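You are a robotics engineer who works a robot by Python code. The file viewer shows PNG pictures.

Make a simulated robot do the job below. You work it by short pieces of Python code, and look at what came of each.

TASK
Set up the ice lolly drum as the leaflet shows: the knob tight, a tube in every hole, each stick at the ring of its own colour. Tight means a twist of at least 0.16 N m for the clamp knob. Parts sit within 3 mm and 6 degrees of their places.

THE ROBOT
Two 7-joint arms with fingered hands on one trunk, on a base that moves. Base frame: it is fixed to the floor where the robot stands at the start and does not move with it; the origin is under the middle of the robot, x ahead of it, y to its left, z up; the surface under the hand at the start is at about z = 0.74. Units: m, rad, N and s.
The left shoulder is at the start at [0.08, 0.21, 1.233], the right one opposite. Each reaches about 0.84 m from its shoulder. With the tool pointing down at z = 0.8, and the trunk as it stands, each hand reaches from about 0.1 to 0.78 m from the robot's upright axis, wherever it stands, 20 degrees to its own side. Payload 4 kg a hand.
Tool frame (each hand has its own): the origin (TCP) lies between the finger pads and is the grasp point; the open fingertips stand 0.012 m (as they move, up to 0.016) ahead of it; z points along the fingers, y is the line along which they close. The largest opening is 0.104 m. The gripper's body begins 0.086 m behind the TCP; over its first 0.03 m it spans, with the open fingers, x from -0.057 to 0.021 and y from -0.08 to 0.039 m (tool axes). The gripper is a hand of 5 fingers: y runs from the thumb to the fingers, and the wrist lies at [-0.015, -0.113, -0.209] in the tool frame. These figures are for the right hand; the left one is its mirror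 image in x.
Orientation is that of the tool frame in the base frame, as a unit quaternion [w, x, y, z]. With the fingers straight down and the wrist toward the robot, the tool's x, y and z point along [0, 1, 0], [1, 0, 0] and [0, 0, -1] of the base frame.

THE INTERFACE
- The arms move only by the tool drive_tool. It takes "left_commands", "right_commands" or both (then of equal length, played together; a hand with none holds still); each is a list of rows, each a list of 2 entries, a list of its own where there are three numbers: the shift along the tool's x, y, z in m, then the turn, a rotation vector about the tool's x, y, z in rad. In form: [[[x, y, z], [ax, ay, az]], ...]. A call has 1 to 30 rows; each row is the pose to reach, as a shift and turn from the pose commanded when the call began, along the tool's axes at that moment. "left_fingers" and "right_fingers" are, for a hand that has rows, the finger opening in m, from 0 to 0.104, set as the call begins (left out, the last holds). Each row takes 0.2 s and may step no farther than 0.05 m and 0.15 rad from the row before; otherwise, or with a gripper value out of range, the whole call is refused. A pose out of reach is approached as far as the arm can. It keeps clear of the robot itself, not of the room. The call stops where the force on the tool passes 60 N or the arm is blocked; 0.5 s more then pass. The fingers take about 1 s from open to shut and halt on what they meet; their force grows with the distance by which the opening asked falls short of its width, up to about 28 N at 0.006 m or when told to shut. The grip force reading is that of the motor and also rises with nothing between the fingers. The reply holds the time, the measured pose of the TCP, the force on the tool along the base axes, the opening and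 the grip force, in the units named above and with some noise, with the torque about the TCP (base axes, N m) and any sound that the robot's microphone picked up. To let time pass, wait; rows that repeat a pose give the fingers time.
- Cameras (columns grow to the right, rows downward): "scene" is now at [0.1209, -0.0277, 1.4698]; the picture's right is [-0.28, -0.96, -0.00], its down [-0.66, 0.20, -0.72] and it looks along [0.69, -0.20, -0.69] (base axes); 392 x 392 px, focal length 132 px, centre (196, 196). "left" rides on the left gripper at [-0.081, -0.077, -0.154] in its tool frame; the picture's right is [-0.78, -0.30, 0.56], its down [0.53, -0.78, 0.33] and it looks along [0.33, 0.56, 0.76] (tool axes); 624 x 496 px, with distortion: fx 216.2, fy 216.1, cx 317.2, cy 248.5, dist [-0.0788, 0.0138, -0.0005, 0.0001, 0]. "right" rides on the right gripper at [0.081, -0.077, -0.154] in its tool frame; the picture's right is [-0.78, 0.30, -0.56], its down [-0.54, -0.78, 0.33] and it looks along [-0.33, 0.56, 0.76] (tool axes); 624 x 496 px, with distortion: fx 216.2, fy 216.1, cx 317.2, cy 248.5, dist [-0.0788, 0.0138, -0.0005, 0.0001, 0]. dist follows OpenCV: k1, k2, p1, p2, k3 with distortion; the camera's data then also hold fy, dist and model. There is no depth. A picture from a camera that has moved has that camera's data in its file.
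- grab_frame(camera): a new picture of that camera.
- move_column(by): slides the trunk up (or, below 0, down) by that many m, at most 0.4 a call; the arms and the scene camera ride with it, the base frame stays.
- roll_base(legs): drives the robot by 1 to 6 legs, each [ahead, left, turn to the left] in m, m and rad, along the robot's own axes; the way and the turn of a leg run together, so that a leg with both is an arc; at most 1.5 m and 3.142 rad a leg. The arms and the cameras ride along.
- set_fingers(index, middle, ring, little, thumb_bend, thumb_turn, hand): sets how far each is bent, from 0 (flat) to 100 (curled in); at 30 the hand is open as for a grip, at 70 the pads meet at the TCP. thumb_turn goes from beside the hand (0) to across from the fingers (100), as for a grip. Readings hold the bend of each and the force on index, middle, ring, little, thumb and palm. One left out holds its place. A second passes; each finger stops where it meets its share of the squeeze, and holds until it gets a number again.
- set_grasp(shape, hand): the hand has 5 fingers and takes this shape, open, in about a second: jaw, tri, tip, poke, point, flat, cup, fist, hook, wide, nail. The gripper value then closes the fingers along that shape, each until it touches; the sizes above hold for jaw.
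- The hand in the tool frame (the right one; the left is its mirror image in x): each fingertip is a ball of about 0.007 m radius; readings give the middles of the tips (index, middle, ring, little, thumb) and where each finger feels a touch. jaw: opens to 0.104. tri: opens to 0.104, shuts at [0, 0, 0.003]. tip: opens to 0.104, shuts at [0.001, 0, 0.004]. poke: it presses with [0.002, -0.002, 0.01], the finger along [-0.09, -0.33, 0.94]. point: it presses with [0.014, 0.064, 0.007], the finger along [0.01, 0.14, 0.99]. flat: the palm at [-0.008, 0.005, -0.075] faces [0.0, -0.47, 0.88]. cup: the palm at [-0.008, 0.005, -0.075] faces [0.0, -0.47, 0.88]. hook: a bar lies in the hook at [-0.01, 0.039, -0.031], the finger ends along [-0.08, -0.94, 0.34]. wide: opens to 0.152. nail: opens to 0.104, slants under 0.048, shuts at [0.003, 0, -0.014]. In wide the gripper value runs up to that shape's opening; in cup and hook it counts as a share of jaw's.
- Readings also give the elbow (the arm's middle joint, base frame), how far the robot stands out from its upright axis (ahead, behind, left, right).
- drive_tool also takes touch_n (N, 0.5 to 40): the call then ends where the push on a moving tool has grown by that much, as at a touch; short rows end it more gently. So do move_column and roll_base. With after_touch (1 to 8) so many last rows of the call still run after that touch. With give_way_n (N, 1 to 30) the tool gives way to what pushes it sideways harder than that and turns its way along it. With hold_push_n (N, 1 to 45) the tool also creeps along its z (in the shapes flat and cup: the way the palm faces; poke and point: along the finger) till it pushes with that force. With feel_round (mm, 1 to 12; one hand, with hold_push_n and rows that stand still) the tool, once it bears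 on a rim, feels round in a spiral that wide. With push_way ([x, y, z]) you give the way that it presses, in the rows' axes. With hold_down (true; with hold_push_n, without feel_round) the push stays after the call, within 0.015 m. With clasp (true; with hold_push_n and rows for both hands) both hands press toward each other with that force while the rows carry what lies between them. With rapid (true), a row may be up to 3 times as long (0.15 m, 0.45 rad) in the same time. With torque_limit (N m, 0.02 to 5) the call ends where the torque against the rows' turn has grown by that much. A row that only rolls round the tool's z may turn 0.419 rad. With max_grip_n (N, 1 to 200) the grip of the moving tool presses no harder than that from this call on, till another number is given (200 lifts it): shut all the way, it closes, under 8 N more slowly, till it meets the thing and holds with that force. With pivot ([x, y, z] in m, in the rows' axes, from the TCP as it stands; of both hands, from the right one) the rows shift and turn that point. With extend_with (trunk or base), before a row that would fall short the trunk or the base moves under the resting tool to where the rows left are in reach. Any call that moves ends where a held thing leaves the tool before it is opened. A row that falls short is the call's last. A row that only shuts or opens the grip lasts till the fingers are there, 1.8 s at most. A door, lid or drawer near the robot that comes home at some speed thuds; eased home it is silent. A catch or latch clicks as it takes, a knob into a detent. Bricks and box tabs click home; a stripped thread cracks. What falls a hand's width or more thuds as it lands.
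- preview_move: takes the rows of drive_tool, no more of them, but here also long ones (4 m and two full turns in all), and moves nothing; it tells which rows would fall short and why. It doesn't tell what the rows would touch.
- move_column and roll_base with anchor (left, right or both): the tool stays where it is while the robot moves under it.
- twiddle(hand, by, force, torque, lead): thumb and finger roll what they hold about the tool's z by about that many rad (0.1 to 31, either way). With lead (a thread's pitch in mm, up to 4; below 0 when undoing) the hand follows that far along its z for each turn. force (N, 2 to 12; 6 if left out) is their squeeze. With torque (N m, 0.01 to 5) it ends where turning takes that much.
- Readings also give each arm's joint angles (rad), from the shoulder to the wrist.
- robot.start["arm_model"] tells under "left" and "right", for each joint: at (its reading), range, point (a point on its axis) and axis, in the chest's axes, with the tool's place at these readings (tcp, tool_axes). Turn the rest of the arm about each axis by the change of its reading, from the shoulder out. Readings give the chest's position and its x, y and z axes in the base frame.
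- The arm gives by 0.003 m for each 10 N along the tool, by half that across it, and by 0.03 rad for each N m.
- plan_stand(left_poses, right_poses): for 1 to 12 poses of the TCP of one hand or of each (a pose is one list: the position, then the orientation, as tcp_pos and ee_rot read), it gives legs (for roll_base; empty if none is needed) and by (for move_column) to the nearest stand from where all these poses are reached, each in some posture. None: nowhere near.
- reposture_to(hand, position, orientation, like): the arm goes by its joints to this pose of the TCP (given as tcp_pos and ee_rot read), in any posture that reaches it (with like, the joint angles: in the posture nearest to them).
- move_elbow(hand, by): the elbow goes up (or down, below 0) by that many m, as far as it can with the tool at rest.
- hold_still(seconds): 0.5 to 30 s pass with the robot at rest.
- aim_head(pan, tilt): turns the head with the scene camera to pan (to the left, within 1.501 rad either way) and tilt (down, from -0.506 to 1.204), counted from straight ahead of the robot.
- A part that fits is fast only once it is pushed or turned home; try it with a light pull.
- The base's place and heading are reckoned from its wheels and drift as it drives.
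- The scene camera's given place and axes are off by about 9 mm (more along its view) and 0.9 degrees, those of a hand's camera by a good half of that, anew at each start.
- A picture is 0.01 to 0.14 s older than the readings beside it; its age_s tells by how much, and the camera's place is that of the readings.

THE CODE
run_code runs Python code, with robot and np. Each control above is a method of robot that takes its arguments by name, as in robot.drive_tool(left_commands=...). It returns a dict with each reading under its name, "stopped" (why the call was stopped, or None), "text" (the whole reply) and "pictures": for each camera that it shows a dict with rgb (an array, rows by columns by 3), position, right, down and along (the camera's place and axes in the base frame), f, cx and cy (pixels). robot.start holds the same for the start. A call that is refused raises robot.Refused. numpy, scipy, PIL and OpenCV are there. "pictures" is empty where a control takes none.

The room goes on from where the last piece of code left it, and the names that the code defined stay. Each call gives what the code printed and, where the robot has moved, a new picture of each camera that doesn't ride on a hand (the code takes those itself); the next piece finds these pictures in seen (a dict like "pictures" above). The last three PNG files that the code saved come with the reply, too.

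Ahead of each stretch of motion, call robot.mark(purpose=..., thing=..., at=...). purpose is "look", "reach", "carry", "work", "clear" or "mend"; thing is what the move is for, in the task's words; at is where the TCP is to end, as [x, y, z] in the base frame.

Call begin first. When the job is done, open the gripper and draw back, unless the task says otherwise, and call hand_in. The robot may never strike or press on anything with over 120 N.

Request:
begin()

```text
The code runs in /workdir/runs/start0.
t: 0.0
left_tcp_pos: [0.4504, 0.1383, 1.0218]
left_ee_rot: [-0.001, 0.707, 0.707, 0.0]
left_contact_force: [-0.3, -0.8, 0.5]
left_moment: [0.01, 0.05, 0.01]
left_gripper_width: 0.1038
left_gripper_force: 0.1
left_shape: jaw
left_bend: [30.0, 30.0, 30.0, 30.0, 30.0, 97.0]
left_finger forces: [0.1, 0.0, 0.1, 0.0, 0.0, 0.1]
left_fingertips: [[-0.0068, 0.058, 0.0039], [0.0114, 0.0585, 0.0039], [0.0278, 0.0601, -0.0001], [0.0435, 0.0563, -0.0183], [0.0003, -0.0587, 0.0022]]
left_joint angles: [-0.105, 0.513, -0.119, 2.114, -0.086, -1.99, 0.168]
left_elbow: [0.212, 0.1985, 0.9634]
right_tcp_pos: [0.4291, -0.5358, 0.9712]
right_ee_rot: [-0.001, 0.707, 0.708, 0.0]
right_contact_force: [-0.3, -0.2, -0.6]
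right_moment: [0.05, -0.02, -0.01]
right_gripper_width: 0.1036
right_gripper_force: 0.0
right_shape: jaw
right_bend: [30.0, 30.0, 30.0, 30.0, 30.0, 97.0]
right_finger forces: [0.1, 0.0, 0.0, 0.0, 0.0, 0.0]
right_fingertips: [[0.0059, 0.0582, 0.003], [-0.011, 0.059, 0.0042], [-0.0276, 0.0589, 0.0001], [-0.0427, 0.0572, -0.0191], [0.0003, -0.0593, 0.0021]]
right_joint angles: [1.405, 0.813, -0.674, 1.484, 0.901, -1.546, -0.51]
right_elbow: [0.1025, -0.4164, 1.0165]
trunk travel left (down, up): [-0.608, 0.232]
robot x, y, heading: [-0.0012, 0.0004, -0.002]
stands out: [0.526, 0.27, 0.28, 0.599]
chest position: [0.0018, -0.0013, 1.2338]
chest axes: [[1.0, 0.0, -0.002], [0.0, 1.0, 0.0012], [0.002, -0.0012, 1.0]]
head pan, tilt: [-0.288, 0.759]
at 0 s; pictures: scene
```

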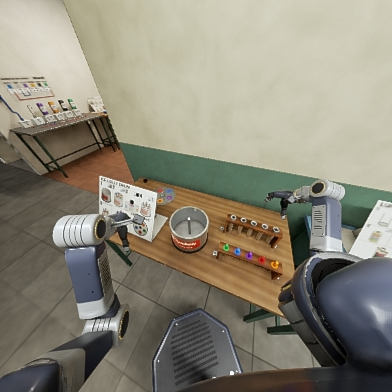

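```python
from PIL import Image
import cv2
print(robot.start.keys())
def save(p,name,scale=1):
    im=Image.fromarray(p['rgb'])
    if scale!=1: im=im.resize((int(im.width*scale),int(im.height*scale)),Image.LANCZOS)
    im.save(name)
P={}
for c in ['scene','left','right']:
    r=robot.grab_frame(camera=c)
    P[c]=r['pictures'][c]
    print(c,{k:v for k,v in P[c].items() if k!='rgb'})
save(P['scene'],'s.png',3);save(P['left'],'l.png',2);save(P['right'],'r.png',2)
print(robot.start['arm_model'])
```

```text
dict_keys(['stopped', 'text', 't', 'left_tcp_pos', 'left_ee_rot', 'left_contact_force', 'left_moment', 'left_gripper_width', 'left_gripper_force', 'left_shape', 'left_bend', 'left_finger forces', 'left_fingertips', 'left_joint angles', 'left_elbow', 'right_tcp_pos', 'right_ee_rot', 'right_contact_force', 'right_moment', 'right_gripper_width', 'right_gripper_force', 'right_shape', 'right_bend', 'right_finger forces', 'right_fingertips', 'right_joint angles', 'right_elbow', 'trunk travel left (down, up)', 'robot x, y, heading', 'stands out', 'chest position', 'chest axes', 'head pan, tilt', 'pictures', 'arm_model'])
scene {'position': array([ 0.1209, -0.0277,  1.4698]), 'right': array([-2.834e-01, -9.590e-01, -6.000e-04]), 'down': array([-0.6618,  0.196 , -0.7236]), 'along': array([ 0.6941, -0.2047, -0.6902]), 'f': 132.5, 'cx': 196.0, 'cy': 196.0, 'age_s': 0.028}
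left {'position': array([0.3729, 0.0581, 1.1757]), 'right': array([-0.2959, -0.7759, -0.5572]), 'down': array([-0.777 ,  0.5348, -0.332 ]), 'along': array([ 0.5556,  0.3348, -0.7611]), 'f': 216.2, 'cx': 317.2, 'cy': 248.5, 'fy': 216.1, 'dist': array([-0.0788,  0.0138, -0.0005,  0.0001,  0.    ]), 'model': 'radial', 'age_s': 0.053}
right {'position': array([ 0.353 , -0.4545,  1.1256]), 'right': array([ 0.2968, -0.7766,  0.5556]), 'down': array([-0.7769, -0.5348, -0.3325]), 'along': array([ 0.5553, -0.3329, -0.7621]), 'f': 216.2, 'cx': 317.2, 'cy': 248.5, 'fy': 216.1, 'dist': array([-0.0788,  0.0138, -0.0005,  0.0001,  0.    ]), 'model': 'radial', 'age_s': 0.025}
{'left': {'at': [-0.10559, 0.51313, -0.11921, 2.11324, -0.08587, -1.98933, 0.16808], 'range': [[-1.8675, 1.8675], [-1.15192, 2.16421], [-2.56563, 2.56563], [0.03491, 2.56563], [-2.86234, 2.86234], [-2.00713, 2.00713], [-3.00197, 3.00197]], 'point': [[0.0774, 0.2116, 0.07], [0.0775, 0.2115, 0.0], [0.1216, 0.2067, -0.0783], [0.2076, 0.1998, -0.2708], [0.2358, 0.1883, -0.1776], [0.3321, 0.1574, -0.0005], [0.3744, 0.1573, -0.0563]], 'axis': [[-0.002, 0.0012, 1.0], [-0.1054, -0.9944, 0.001], [-0.4899, 0.0528, 0.8702], [-0.2075, -0.9765, -0.0576], [-0.4722, 0.1516, -0.8684], [-0.1332, -0.9861, -0.0997], [-0.6042, 0.0011, 0.7968]], 'slides': [False, False, False, False, False, False, False], 'tcp': [0.4462, 0.1421, -0.2093], 'tool_axes': [[-0.0001, 1.0, -0.0014], [1.0, 0.0001, 0.003], [0.003, -0.0014, -1.0]]}, 'right': {'at': [1.40569, 0.81315, -0.67282, 1.48388, 0.90094, -1.54671, -0.51033], 'range': [[-1.8675, 1.8675], [-1.15192, 2.16421], [-2.56563, 2.56563], [0.03491, 2.56563], [-2.86234, 2.86234], [-2.00713, 2.00713], [-3.00197, 3.00197]], 'point': [[0.0774, -0.2084, 0.0705], [0.0775, -0.2085, 0.0005], [0.0884, -0.2731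, -0.0612], [0.0997, -0.4152, -0.2167], [0.1667, -0.4485, -0.1533], [0.3115, -0.5479, -0.0496], [0.3538, -0.548, -0.1053]], 'axis': [[0.002, -0.0012, -1.0], [-0.9864, -0.1644, -0.0018], [0.1208, -0.7174, -0.6861], [-0.7019, -0.5505, 0.452], [0.7098, -0.4876, 0.5084], [-0.3892, -0.873, -0.2939], [0.6041, -0.001, -0.7969]], 'slides': [False, False, False, False, False, False, False], 'tcp': [0.4255, -0.5332, -0.2585], 'tool_axes': [[0.0, 1.0, -0.0013], [1.0, 0.0, 0.0029], [0.0029, -0.0013, -1.0]]}}
at 0 s; pictures: s.png, l.png, r.png
```

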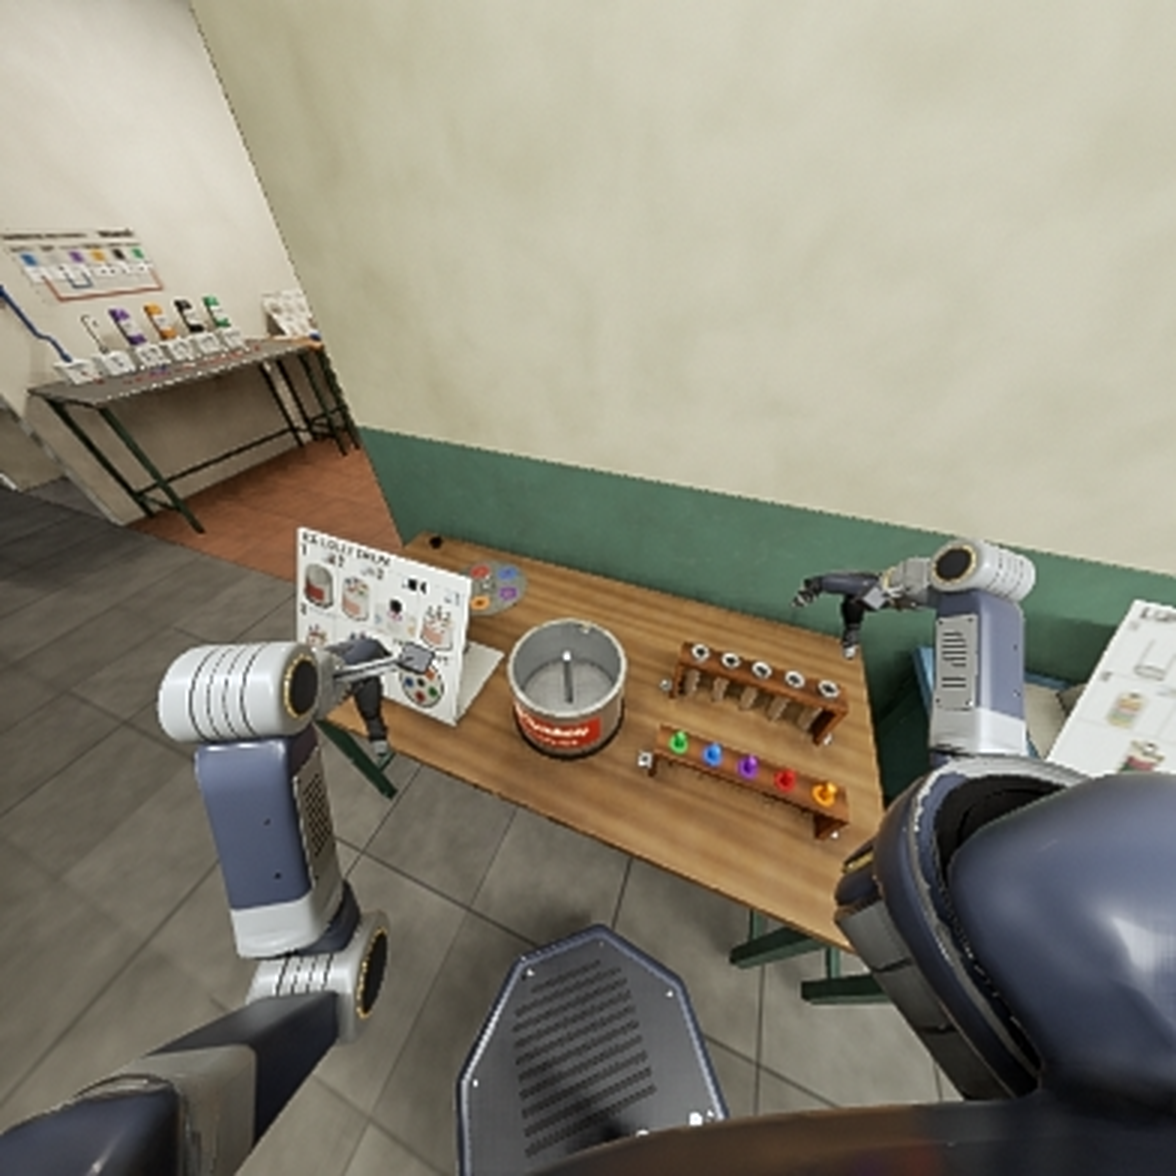

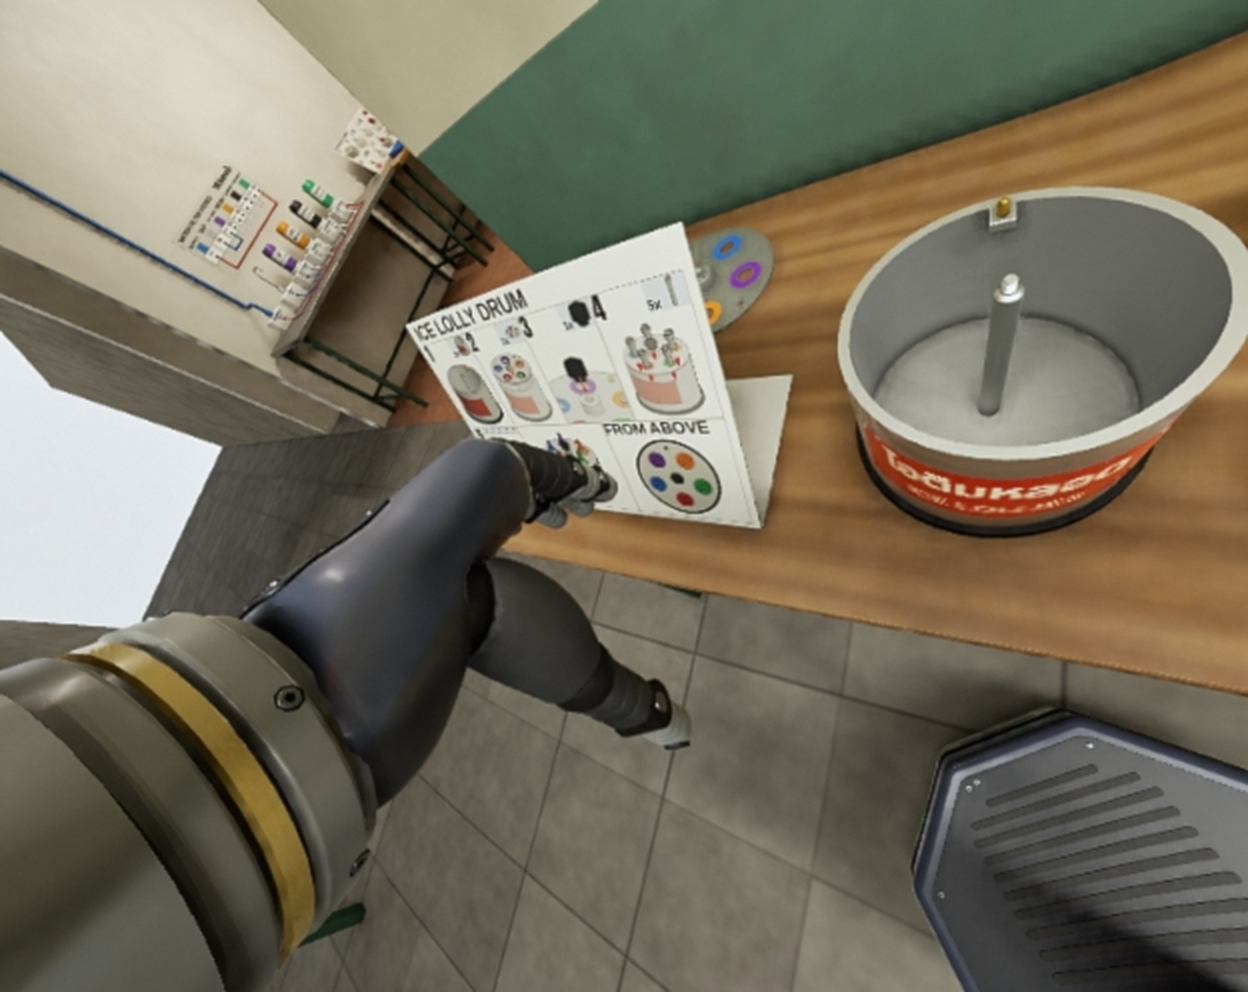

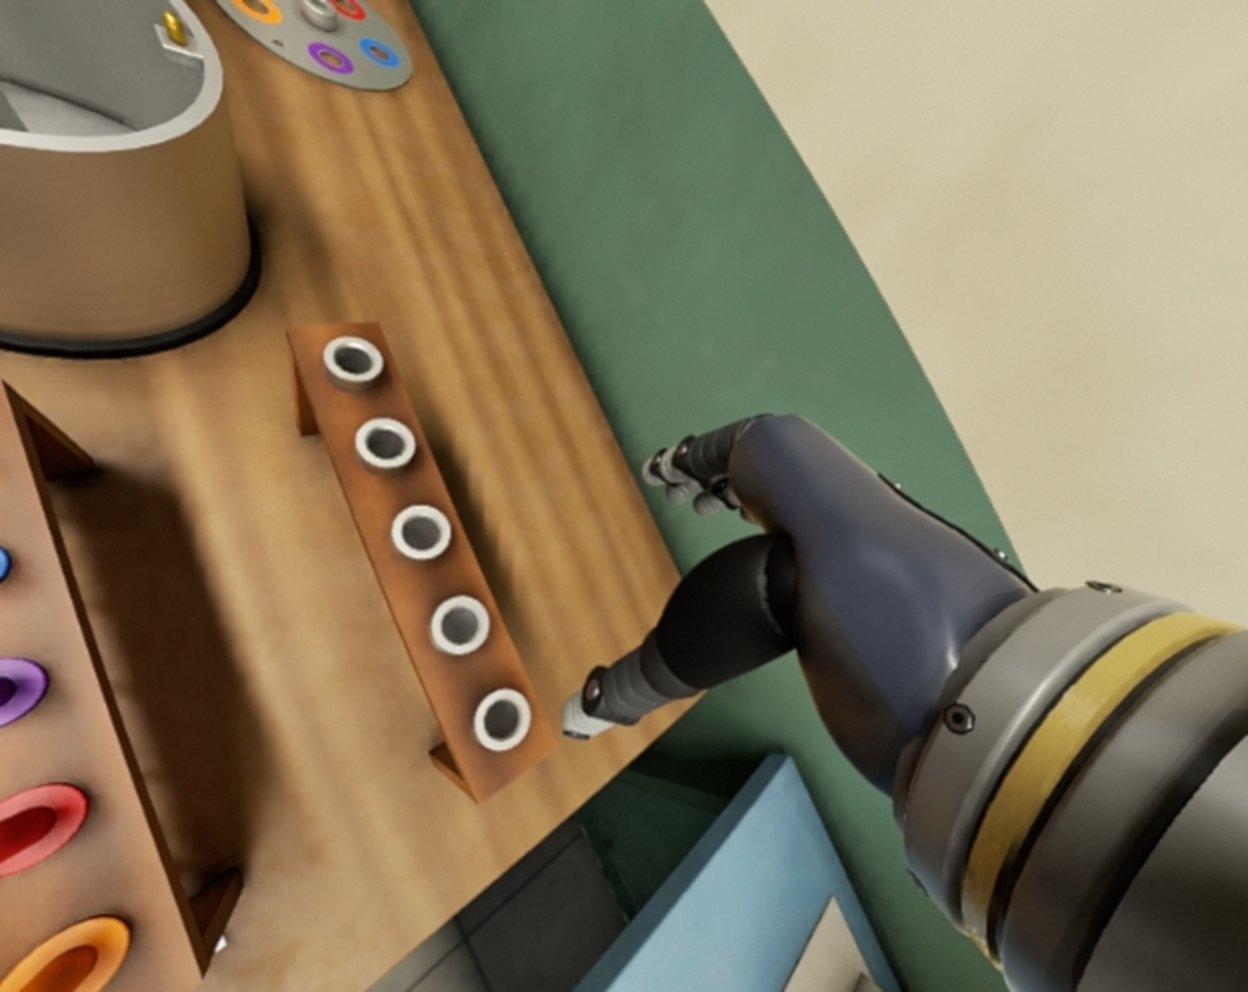

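```python
def grab(c,n=1):
    ps=[robot.grab_frame(camera=c)['pictures'][c] for i in range(n)]
    p=dict(ps[-1]); p['rgb']=np.mean([q['rgb'].astype(float) for q in ps],0).round().astype(np.uint8)
    p['position']=np.mean([q['position'] for q in ps],0)
    return p
def crop(p,box,name,scale=6,grid=None):
    x0,y0,x1,y1=box
    im=p['rgb'][y0:y1,x0:x1]
    im=cv2.resize(im,None,fx=scale,fy=scale,interpolation=cv2.INTER_CUBIC)
    if grid:
        im=im.copy()
        for x in range((x0//grid+1)*grid,x1,grid):
            X=int((x-x0+0.5)*scale); cv2.line(im,(X,0),(X,10),(255,255,0),1); cv2.putText(im,str(x),(X-12,22),0,0.4,(255,255,0),1)
        for y in range((y0//grid+1)*grid,y1,grid):
            Y=int((y-y0+0.5)*scale); cv2.line(im,(0,Y),(10,Y),(255,255,0),1); cv2.putText(im,str(y),(12,Y+4),0,0.4,(255,255,0),1)
    Image.fromarray(im).save(name)
L0=grab('left',6);R0=grab('right',6);S0=grab('scene',6)
crop(L0,(195,100,405,275),'a.png',6,20)
crop(S0,(90,165,300,300),'b.png',7,10)
# rectify leaflet
src=np.float32([[203,163],[341,111],[381,264],[249,255]])
H=cv2.getPerspectiveTransform(src,np.float32([[0,0],[1400,0],[1400,1000],[0,1000]]))
Image.fromarray(cv2.warpPerspective(L0['rgb'],H,(1400,1000),flags=cv2.INTER_CUBIC)).save('c.png')
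```

```text
at 0 s; pictures: a.png, b.png, c.png
```

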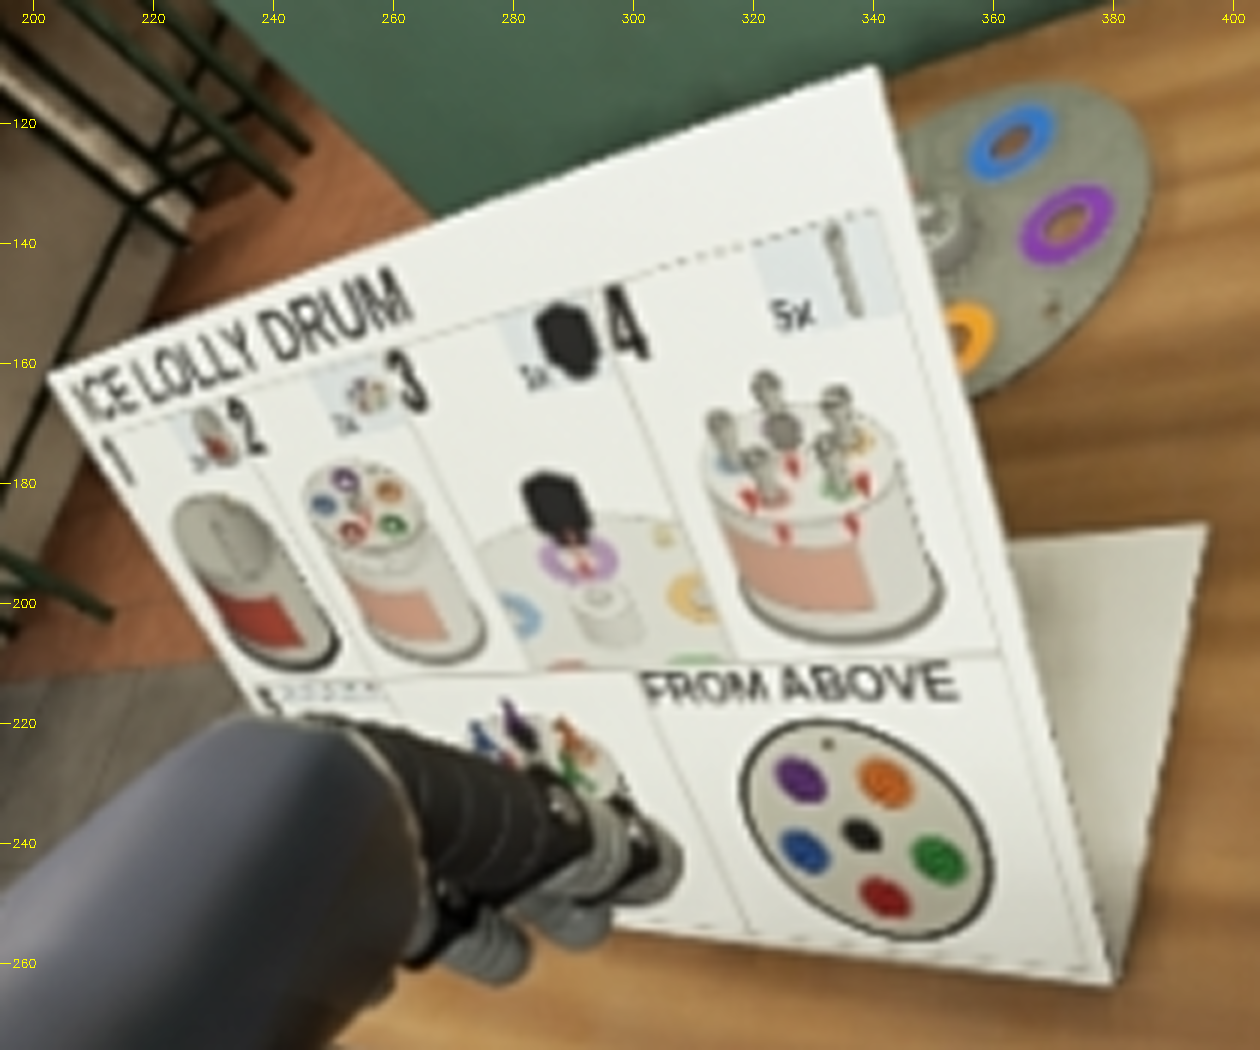

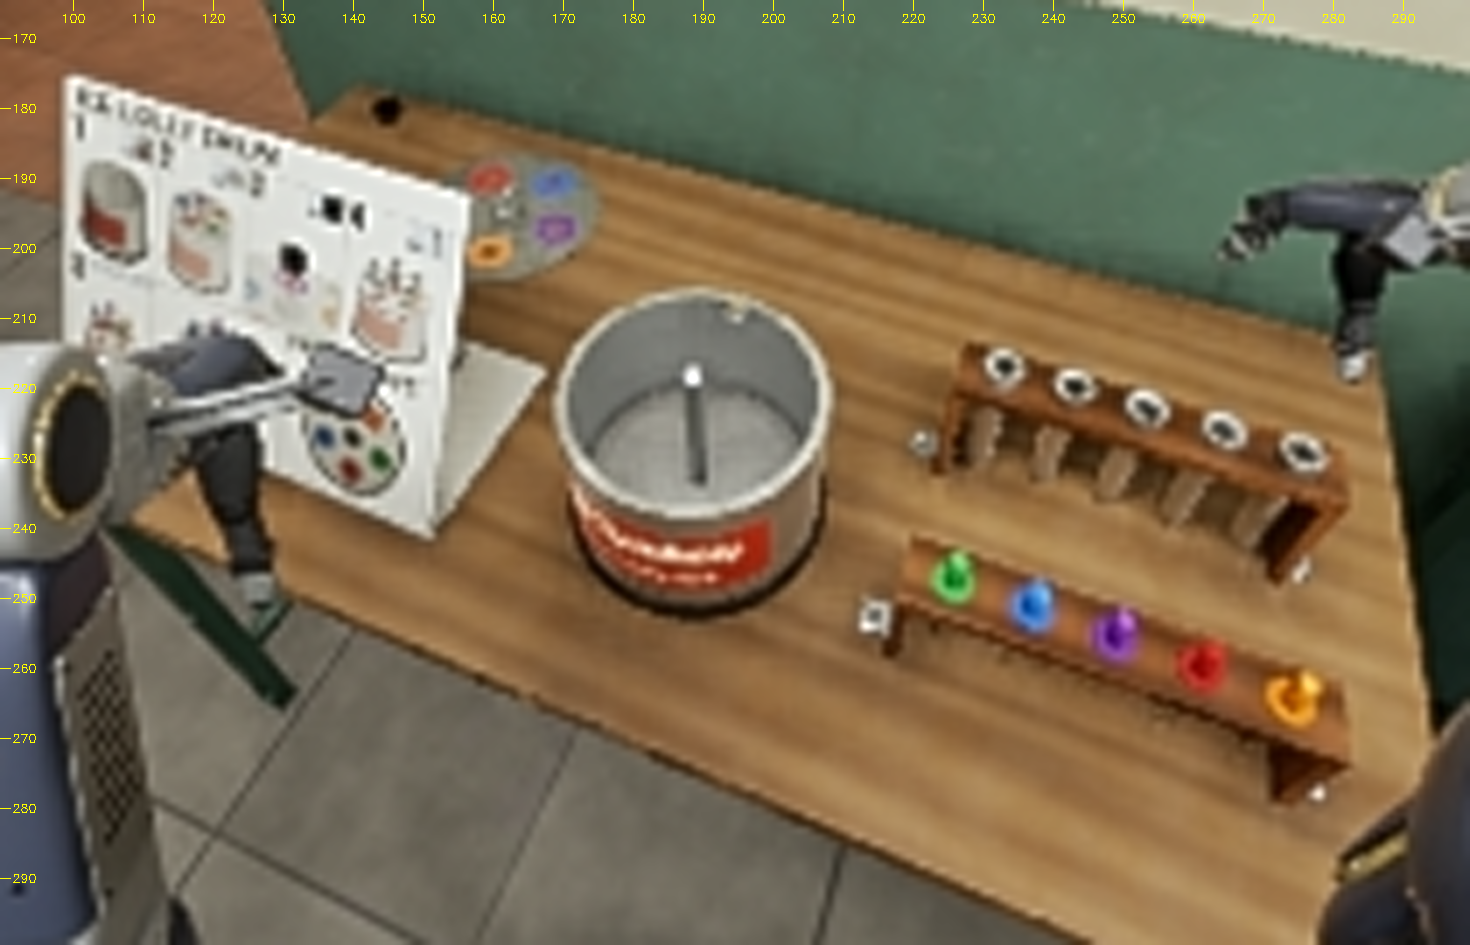

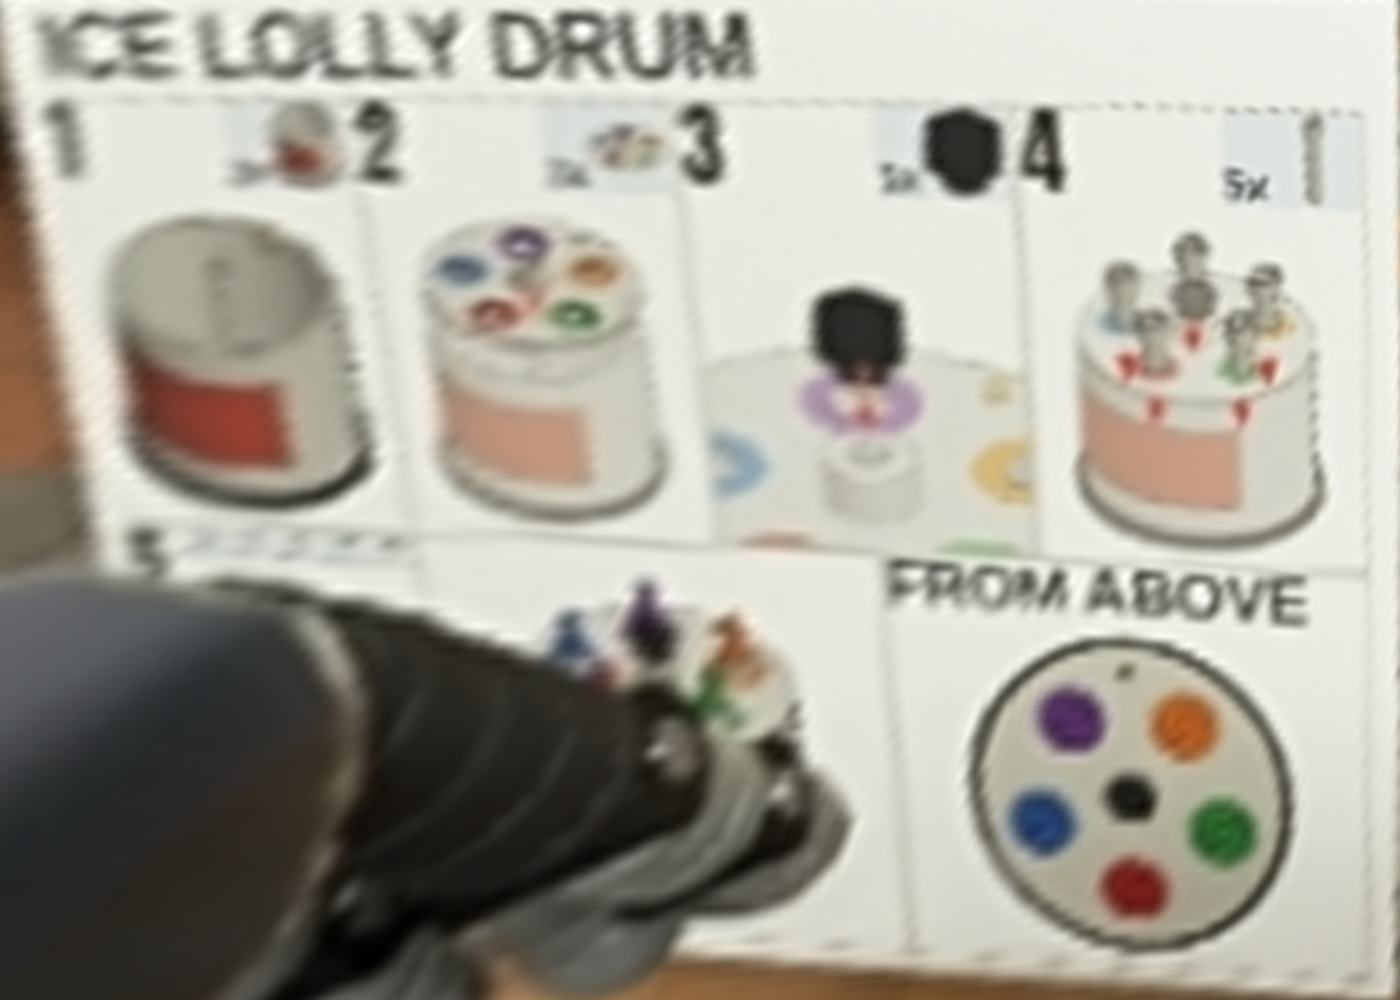

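```python
crop(L0,(410,80,624,280),'a.png',6,20)
crop(R0,(0,0,230,200),'b.png',6,20)
crop(R0,(0,150,300,496),'c.png',4,20)
```

```text
at 0 s; pictures: a.png, b.png, c.png
```

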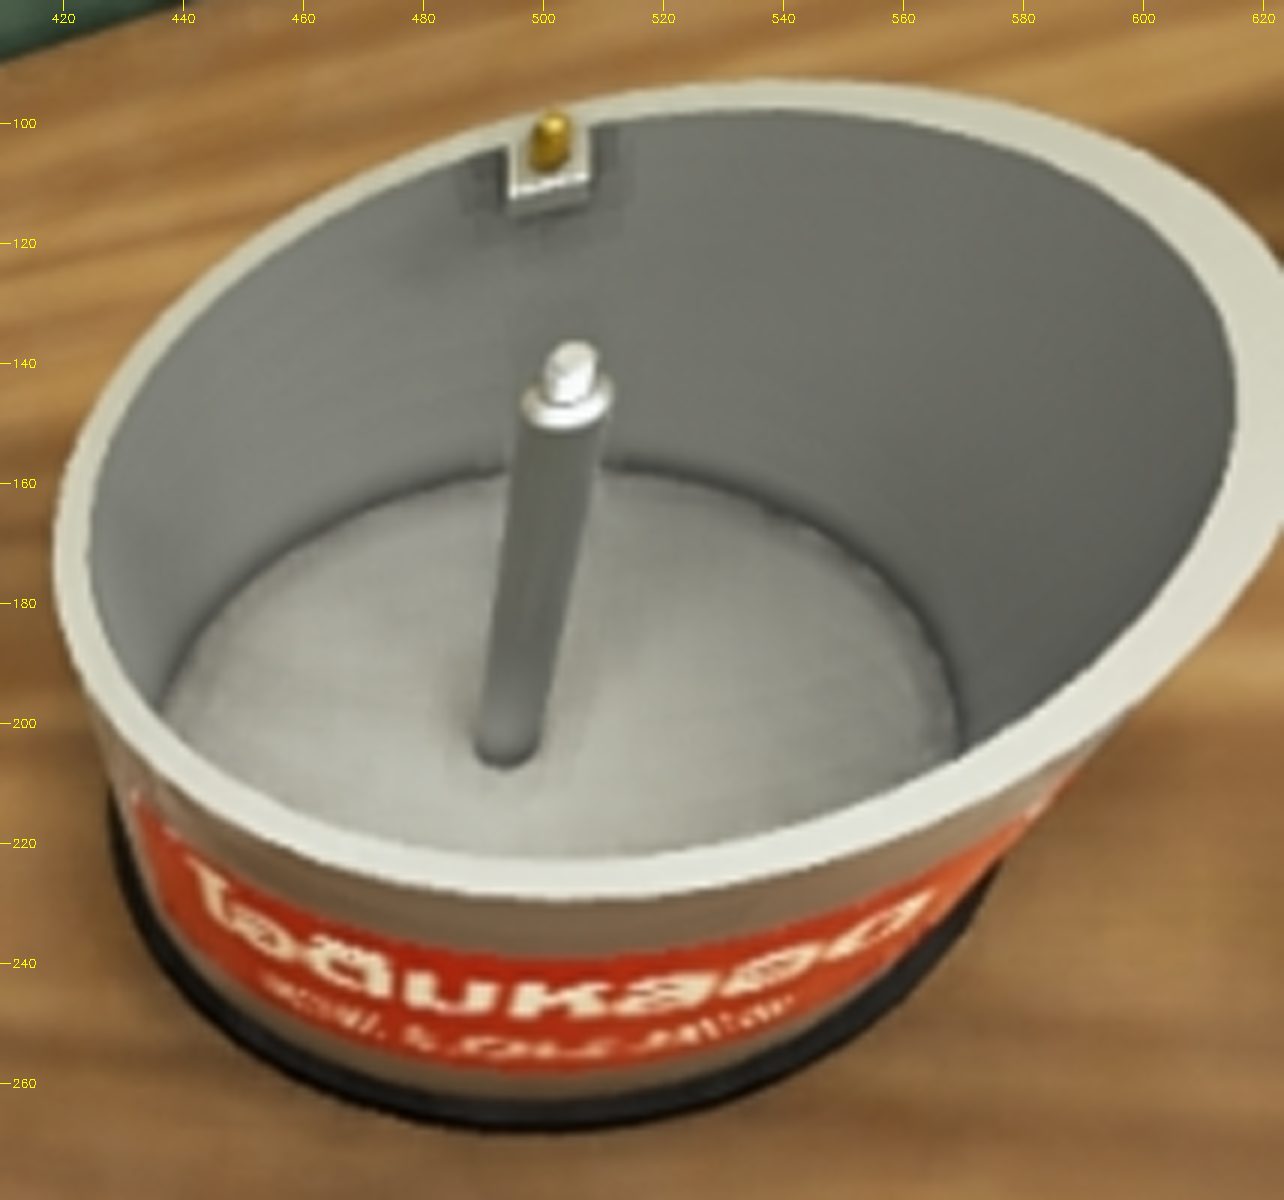

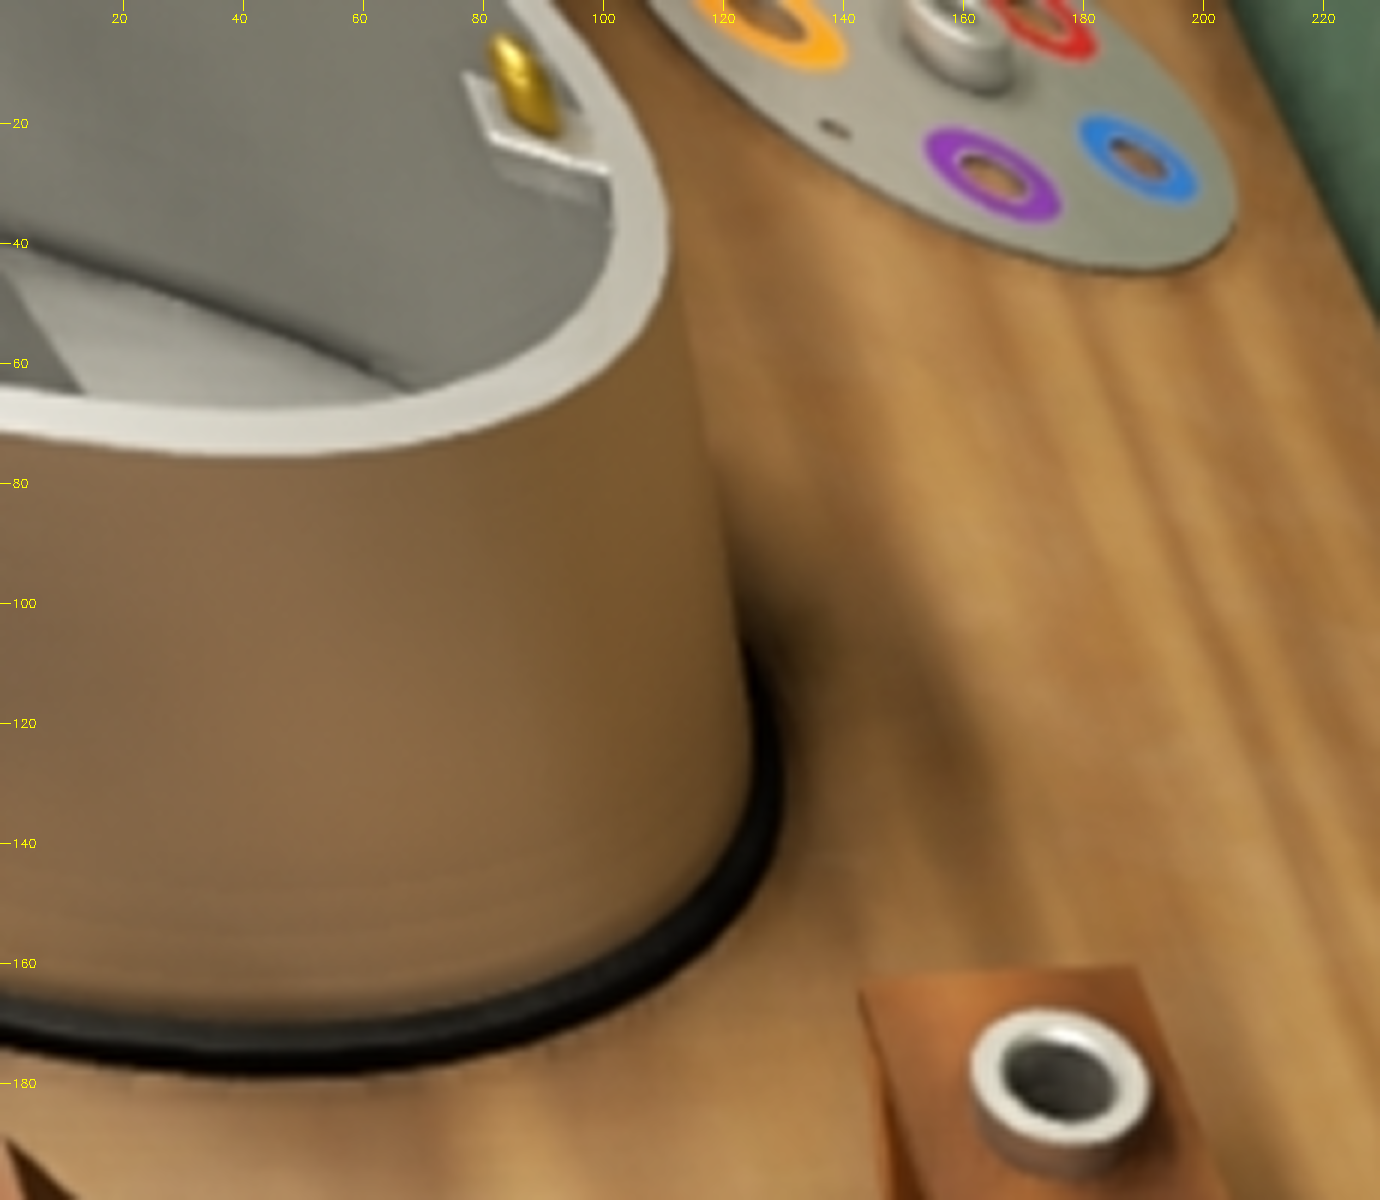

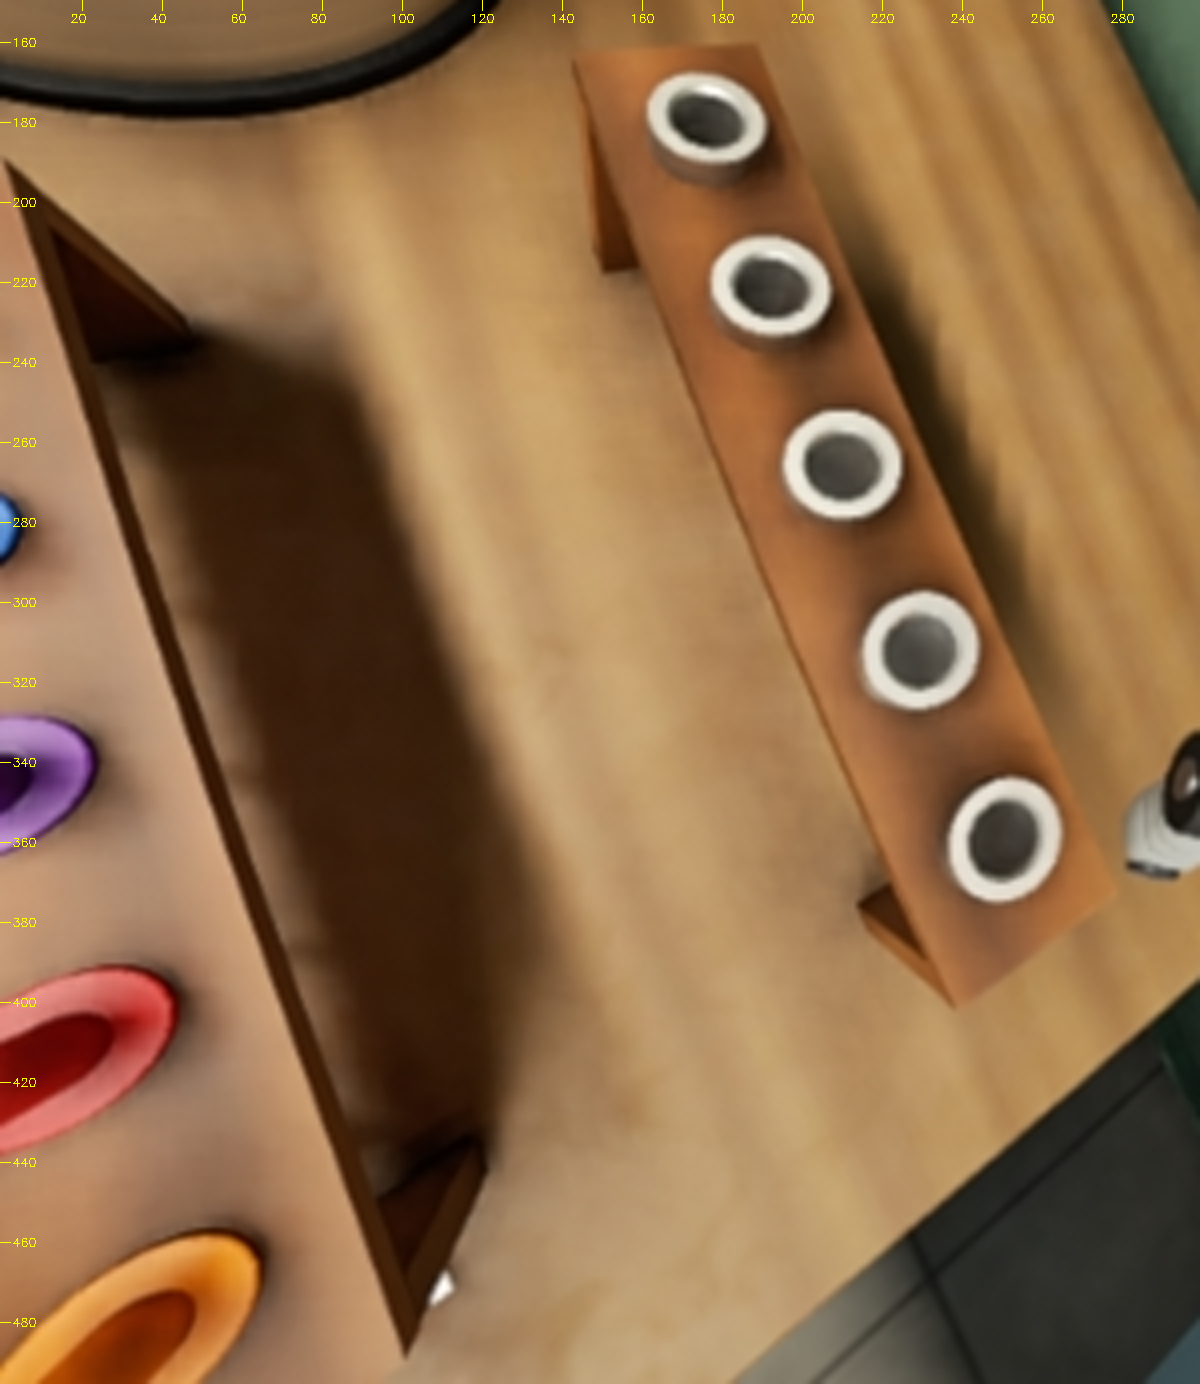

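```python
from scipy.spatial.transform import Rotation as Rot
from scipy.optimize import least_squares
np.set_printoptions(precision=4,suppress=True,linewidth=160)
def Kof(p): return np.array([[p['f'],0,p['cx']],[0,p.get('fy',p['f']),p['cy']],[0,0,1.]])
def Dof(p): return np.array(p.get('dist',np.zeros(5)),float)
def Rc(p):
    M=np.array([p['right'],p['down'],p['along']]).T
    u,s,v=np.linalg.svd(M); return u@v
def ray(p,uv):
    uv=np.array(uv,float).reshape(-1,1,2)+0.5
    n=cv2.undistortPointsIter(uv,Kof(p),Dof(p),None,None,(3,100,1e-10)).reshape(-1,2)
    d=np.c_[n,np.ones(len(n))]@Rc(p).T
    d/=np.linalg.norm(d,axis=1)[:,None]
    return d if len(d)>1 else d[0]
def proj(p,X):
    X=np.array(X,float).reshape(-1,3); c=(X-p['position'])@Rc(p)
    uv,_=cv2.projectPoints(c,np.zeros(3),np.zeros(3),Kof(p),Dof(p)); uv=uv.reshape(-1,2)-0.5
    return uv if len(uv)>1 else uv[0]
def onz(p,uv,z):
    d=ray(p,uv); t=(z-p['position'][2])/d[...,2]
    return p['position']+d*np.array(t)[...,None]
def tri(*obs):
    A=np.zeros((3,3));b=np.zeros(3)
    for p,uv in obs:
        d=ray(p,uv);M=np.eye(3)-np.outer(d,d);A+=M;b+=M@p['position']
    X=np.linalg.solve(A,b)
    return X,[np.round(proj(p,X)-uv,1) for p,uv in obs]
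def cp(box,scale,X,Y): return (box[0]+X/scale-0.5,box[1]+Y/scale-0.5)
bl=(410,80);br=(0,0);bs=(90,165);bl2=(195,100);br2=(0,150)
print('pin tip',tri((L0,cp(bl,6,554,118)),(R0,cp(br,6,503,42)),(S0,cp(bs,7,738,308))))
print('pin base',tri((L0,cp(bl,6,548,160)),(R0,cp(br,6,540,125))))
print('rod top',tri((L0,cp(bl,6,575,358)),(S0,cp(bs,7,693,372))))
print('rod bot',tri((L0,cp(bl,6,505,748)),(S0,cp(bs,7,699,480))))
print('blue',tri((L0,cp(bl2,6,1011,143)),(R0,cp(br,6,1138,158)),(S0,cp(bs,7,553,183))))
print('purple',tri((L0,cp(bl2,6,1066,224)),(R0,cp(br,6,992,175)),(S0,cp(bs,7,555,229))))
print('orange',tri((R0,cp(br,6,768,18)),(S0,cp(bs,7,489,251))))
print('red',tri((R0,cp(br,6,1040,12)),(S0,cp(bs,7,490,179))))
print('pinhole',tri((L0,cp(bl2,6,1052,311)),(R0,cp(br,6,834,129))))
for a,b in zip([(707,119),(771,286),(843,465),(921,650),(1005,839)],[(1004,366),(1074,386),(1147,408),(1224,430),(1303,452)]):
    print('tube',tri((R0,cp(br2,4,*a)),(S0,cp(bs,7,*b))))
print('knob',onz(S0,cp(bs,7,387,110),0.755))
for a in [(953,583),(1032,612),(1115,641),(1202,669),(1292,703)]: print('stick',onz(S0,cp(bs,7,*a),0.83))
print('leaf TR',tri((L0,cp(bl2,6,876,66)),(S0,cp(bs,7,470,195))))
print('leaf TL',tri((L0,cp(bl2,6,48,376)),(S0,cp(bs,7,66,76))))
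print('leaf BR',tri((L0,cp(bl2,6,1115,986)),(S0,cp(bs,7,432,540))))
print('leaf back',tri((L0,cp(bl2,6,1208,523)),(S0,cp(bs,7,546,373))))
for a in [(365,88),(1378,345),(130,517),(1090,940)]: print('table',onz(S0,cp(bs,7,*a),0.74))
```

```text
pin tip (array([ 0.6119, -0.1648,  0.8895]), [array([ 2.4, -1.6]), array([-2.8,  6.6]), array([-0.7, -1.3])])
pin base (array([ 0.6175, -0.1635,  0.8782]), [array([-1.2, -2.9]), array([-2.2,  2.9])])
rod top (array([ 0.547 , -0.1141,  0.8961]), [array([0.7, 1.7]), array([-0. , -0.4])])
rod bot (array([ 0.5513, -0.1143,  0.7277]), [array([-0. , -0.1]), array([-0.,  0.])])
blue (array([ 0.9982, -0.0453,  0.7276]), [array([ 0.2, -1.3]), array([-2.1,  2.6]), array([-0.2, -0.7])])
purple (array([ 0.9182, -0.0367,  0.728 ]), [array([ 0.2, -1. ]), array([-2.3,  2.8]), array([-0.2, -0.8])])
orange (array([0.9005, 0.0373, 0.7313]), [array([-2.1,  2.2]), array([ 0. , -0.9])])
red (array([1.0264, 0.0234, 0.7326]), [array([-2.7,  2.5]), array([ 0.1, -1.1])])
pinhole (array([ 0.8793, -0.005 ,  0.729 ]), [array([-0.9, -1.7]), array([-1.3,  2. ])])
tube (array([ 0.5048, -0.3614,  0.865 ]), [array([-1.3,  1.9]), array([-0.2, -0.5])])
tube (array([ 0.4712, -0.406 ,  0.863 ]), [array([-0.7,  1.3]), array([-0.1, -0.3])])
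tube (array([ 0.4372, -0.4516,  0.8594]), [array([-0.2,  0.6]), array([-0.1, -0.1])])
tube (array([ 0.4021, -0.4974,  0.8586]), [array([ 0. , -0.4]), array([0.1, 0.1])])
tube (array([ 0.3668, -0.5419,  0.8604]), [array([-0.4, -2.1]), array([0.5, 0.2])])
knob [1.1567 0.137  0.755 ]
stick [ 0.3625 -0.2542  0.83  ]
stick [ 0.3283 -0.2975  0.83  ]
stick [ 0.2948 -0.3414  0.83  ]
stick [ 0.2626 -0.3864  0.83  ]
stick [ 0.2281 -0.4288  0.83  ]
leaf TR (array([0.6893, 0.0249, 0.9887]), [array([1. , 0.1]), array([-0.2, -0.1])])
leaf TL (array([0.9217, 0.3437, 1.0061]), [array([-0.,  0.]), array([ 0., -0.])])
leaf BR (array([0.5867, 0.1295, 0.6825]), [array([ 1., -1.]), array([-0.5,  0.3])])
leaf back (array([0.7263, 0.001 , 0.7101]), [array([0.6, 1.1]), array([-0. , -0.4])])
table [1.2371 0.1678 0.74  ]
table [ 0.498  -0.7988  0.74  ]
table [0.6478 0.3606 0.74  ]
table [ 0.1627 -0.2672  0.74  ]
at 0 s; pictures: none, as the robot has not moved
```

```python
crop(S0,(90,220,310,392),'a.png',6,10)
crop(L0,(230,250,624,496),'b.png',3,20)
q0=[0,0.7071,0.7071,0]
r=robot.plan_stand(left_poses=[[1.157,0.137,0.76]+q0,[0.955,0.005,0.76]+q0])
print(r['text'])
r=robot.preview_move(left_commands=[[[0,0.1,0],[0,0,0]],[[0,0.5,0],[0,0,0]]])
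print(r)
print(robot.start['text'])
print([m for m in dir(robot) if not m.startswith('_')])
```

```text
legs: [[0.45, 0.075, 0.0], [0.0, 0.0, -0.524]]
by: -0.1
{'stopped': None, 'text': 'left hand would fall short: row 2 (row 2: joint 4 at its end (1 is at the shoulder); short by 0.157 m and 0.0 rad; no clear posture reaches the last pose from here; it does with the base 0.3 m ahead and 0.0 to the left; with extend_with the robot looks for a place from which the rows are in reach)\nleft fingertips at the last pose, as now bent (base frame): [[1.007, 0.135, 1.019], [1.008, 0.152, 1.018], [1.009, 0.169, 1.022], [1.006, 0.184, 1.041], [0.89, 0.141, 1.02]]', 'left hand would fall short': 'row 2 (row 2: joint 4 at its end (1 is at the shoulder); short by 0.157 m and 0.0 rad; no clear posture reaches the last pose from here; it does with the base 0.3 m ahead and 0.0 to the left; with extend_with the robot looks for a place from which the rows are in reach)', 'left fingertips at the last pose, as now bent (base frame)': [[1.007, 0.135, 1.019], [1.008, 0.152, 1.018], [1.009, 0.169, 1.022], [1.006, 0.184, 1.041], [0.89, 0.141, 1.02]], 'pictures': {}}
t: 0.0
left_tcp_pos: [0.4504, 0.1383, 1.0218]
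left_ee_rot: [-0.001, 0.707, 0.707, 0.0]
left_contact_force: [-0.3, -0.8, 0.5]
left_moment: [0.01, 0.05, 0.01]
left_gripper_width: 0.1038
left_gripper_force: 0.1
left_shape: jaw
left_bend: [30.0, 30.0, 30.0, 30.0, 30.0, 97.0]
left_finger forces: [0.1, 0.0, 0.1, 0.0, 0.0, 0.1]
left_fingertips: [[-0.0068, 0.058, 0.0039], [0.0114, 0.0585, 0.0039], [0.0278, 0.0601, -0.0001], [0.0435, 0.0563, -0.0183], [0.0003, -0.0587, 0.0022]]
left_joint angles: [-0.105, 0.513, -0.119, 2.114, -0.086, -1.99, 0.168]
left_elbow: [0.212, 0.1985, 0.9634]
right_tcp_pos: [0.4291, -0.5358, 0.9712]
right_ee_rot: [-0.001, 0.707, 0.708, 0.0]
right_contact_force: [-0.3, -0.2, -0.6]
right_moment: [0.05, -0.02, -0.01]
right_gripper_width: 0.1036
right_gripper_force: 0.0
right_shape: jaw
right_bend: [30.0, 30.0, 30.0, 30.0, 30.0, 97.0]
right_finger forces: [0.1, 0.0, 0.0, 0.0, 0.0, 0.0]
right_fingertips: [[0.0059, 0.0582, 0.003], [-0.011, 0.059, 0.0042], [-0.0276, 0.0589, 0.0001], [-0.0427, 0.0572, -0.0191], [0.0003, -0.0593, 0.0021]]
right_joint angles: [1.405, 0.813, -0.674, 1.484, 0.901, -1.546, -0.51]
right_elbow: [0.1025, -0.4164, 1.0165]
trunk travel left (down, up): [-0.608, 0.232]
robot x, y, heading: [-0.0012, 0.0004, -0.002]
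stands out: [0.526, 0.27, 0.28, 0.599]
chest position: [0.0018, -0.0013, 1.2338]
chest axes: [[1.0, 0.0, -0.002], [0.0, 1.0, 0.0012], [0.002, -0.0012, 1.0]]
head pan, tilt: [-0.288, 0.759]
['Refused', 'start']
at 0 s; pictures: scene, a.png, b.png
```

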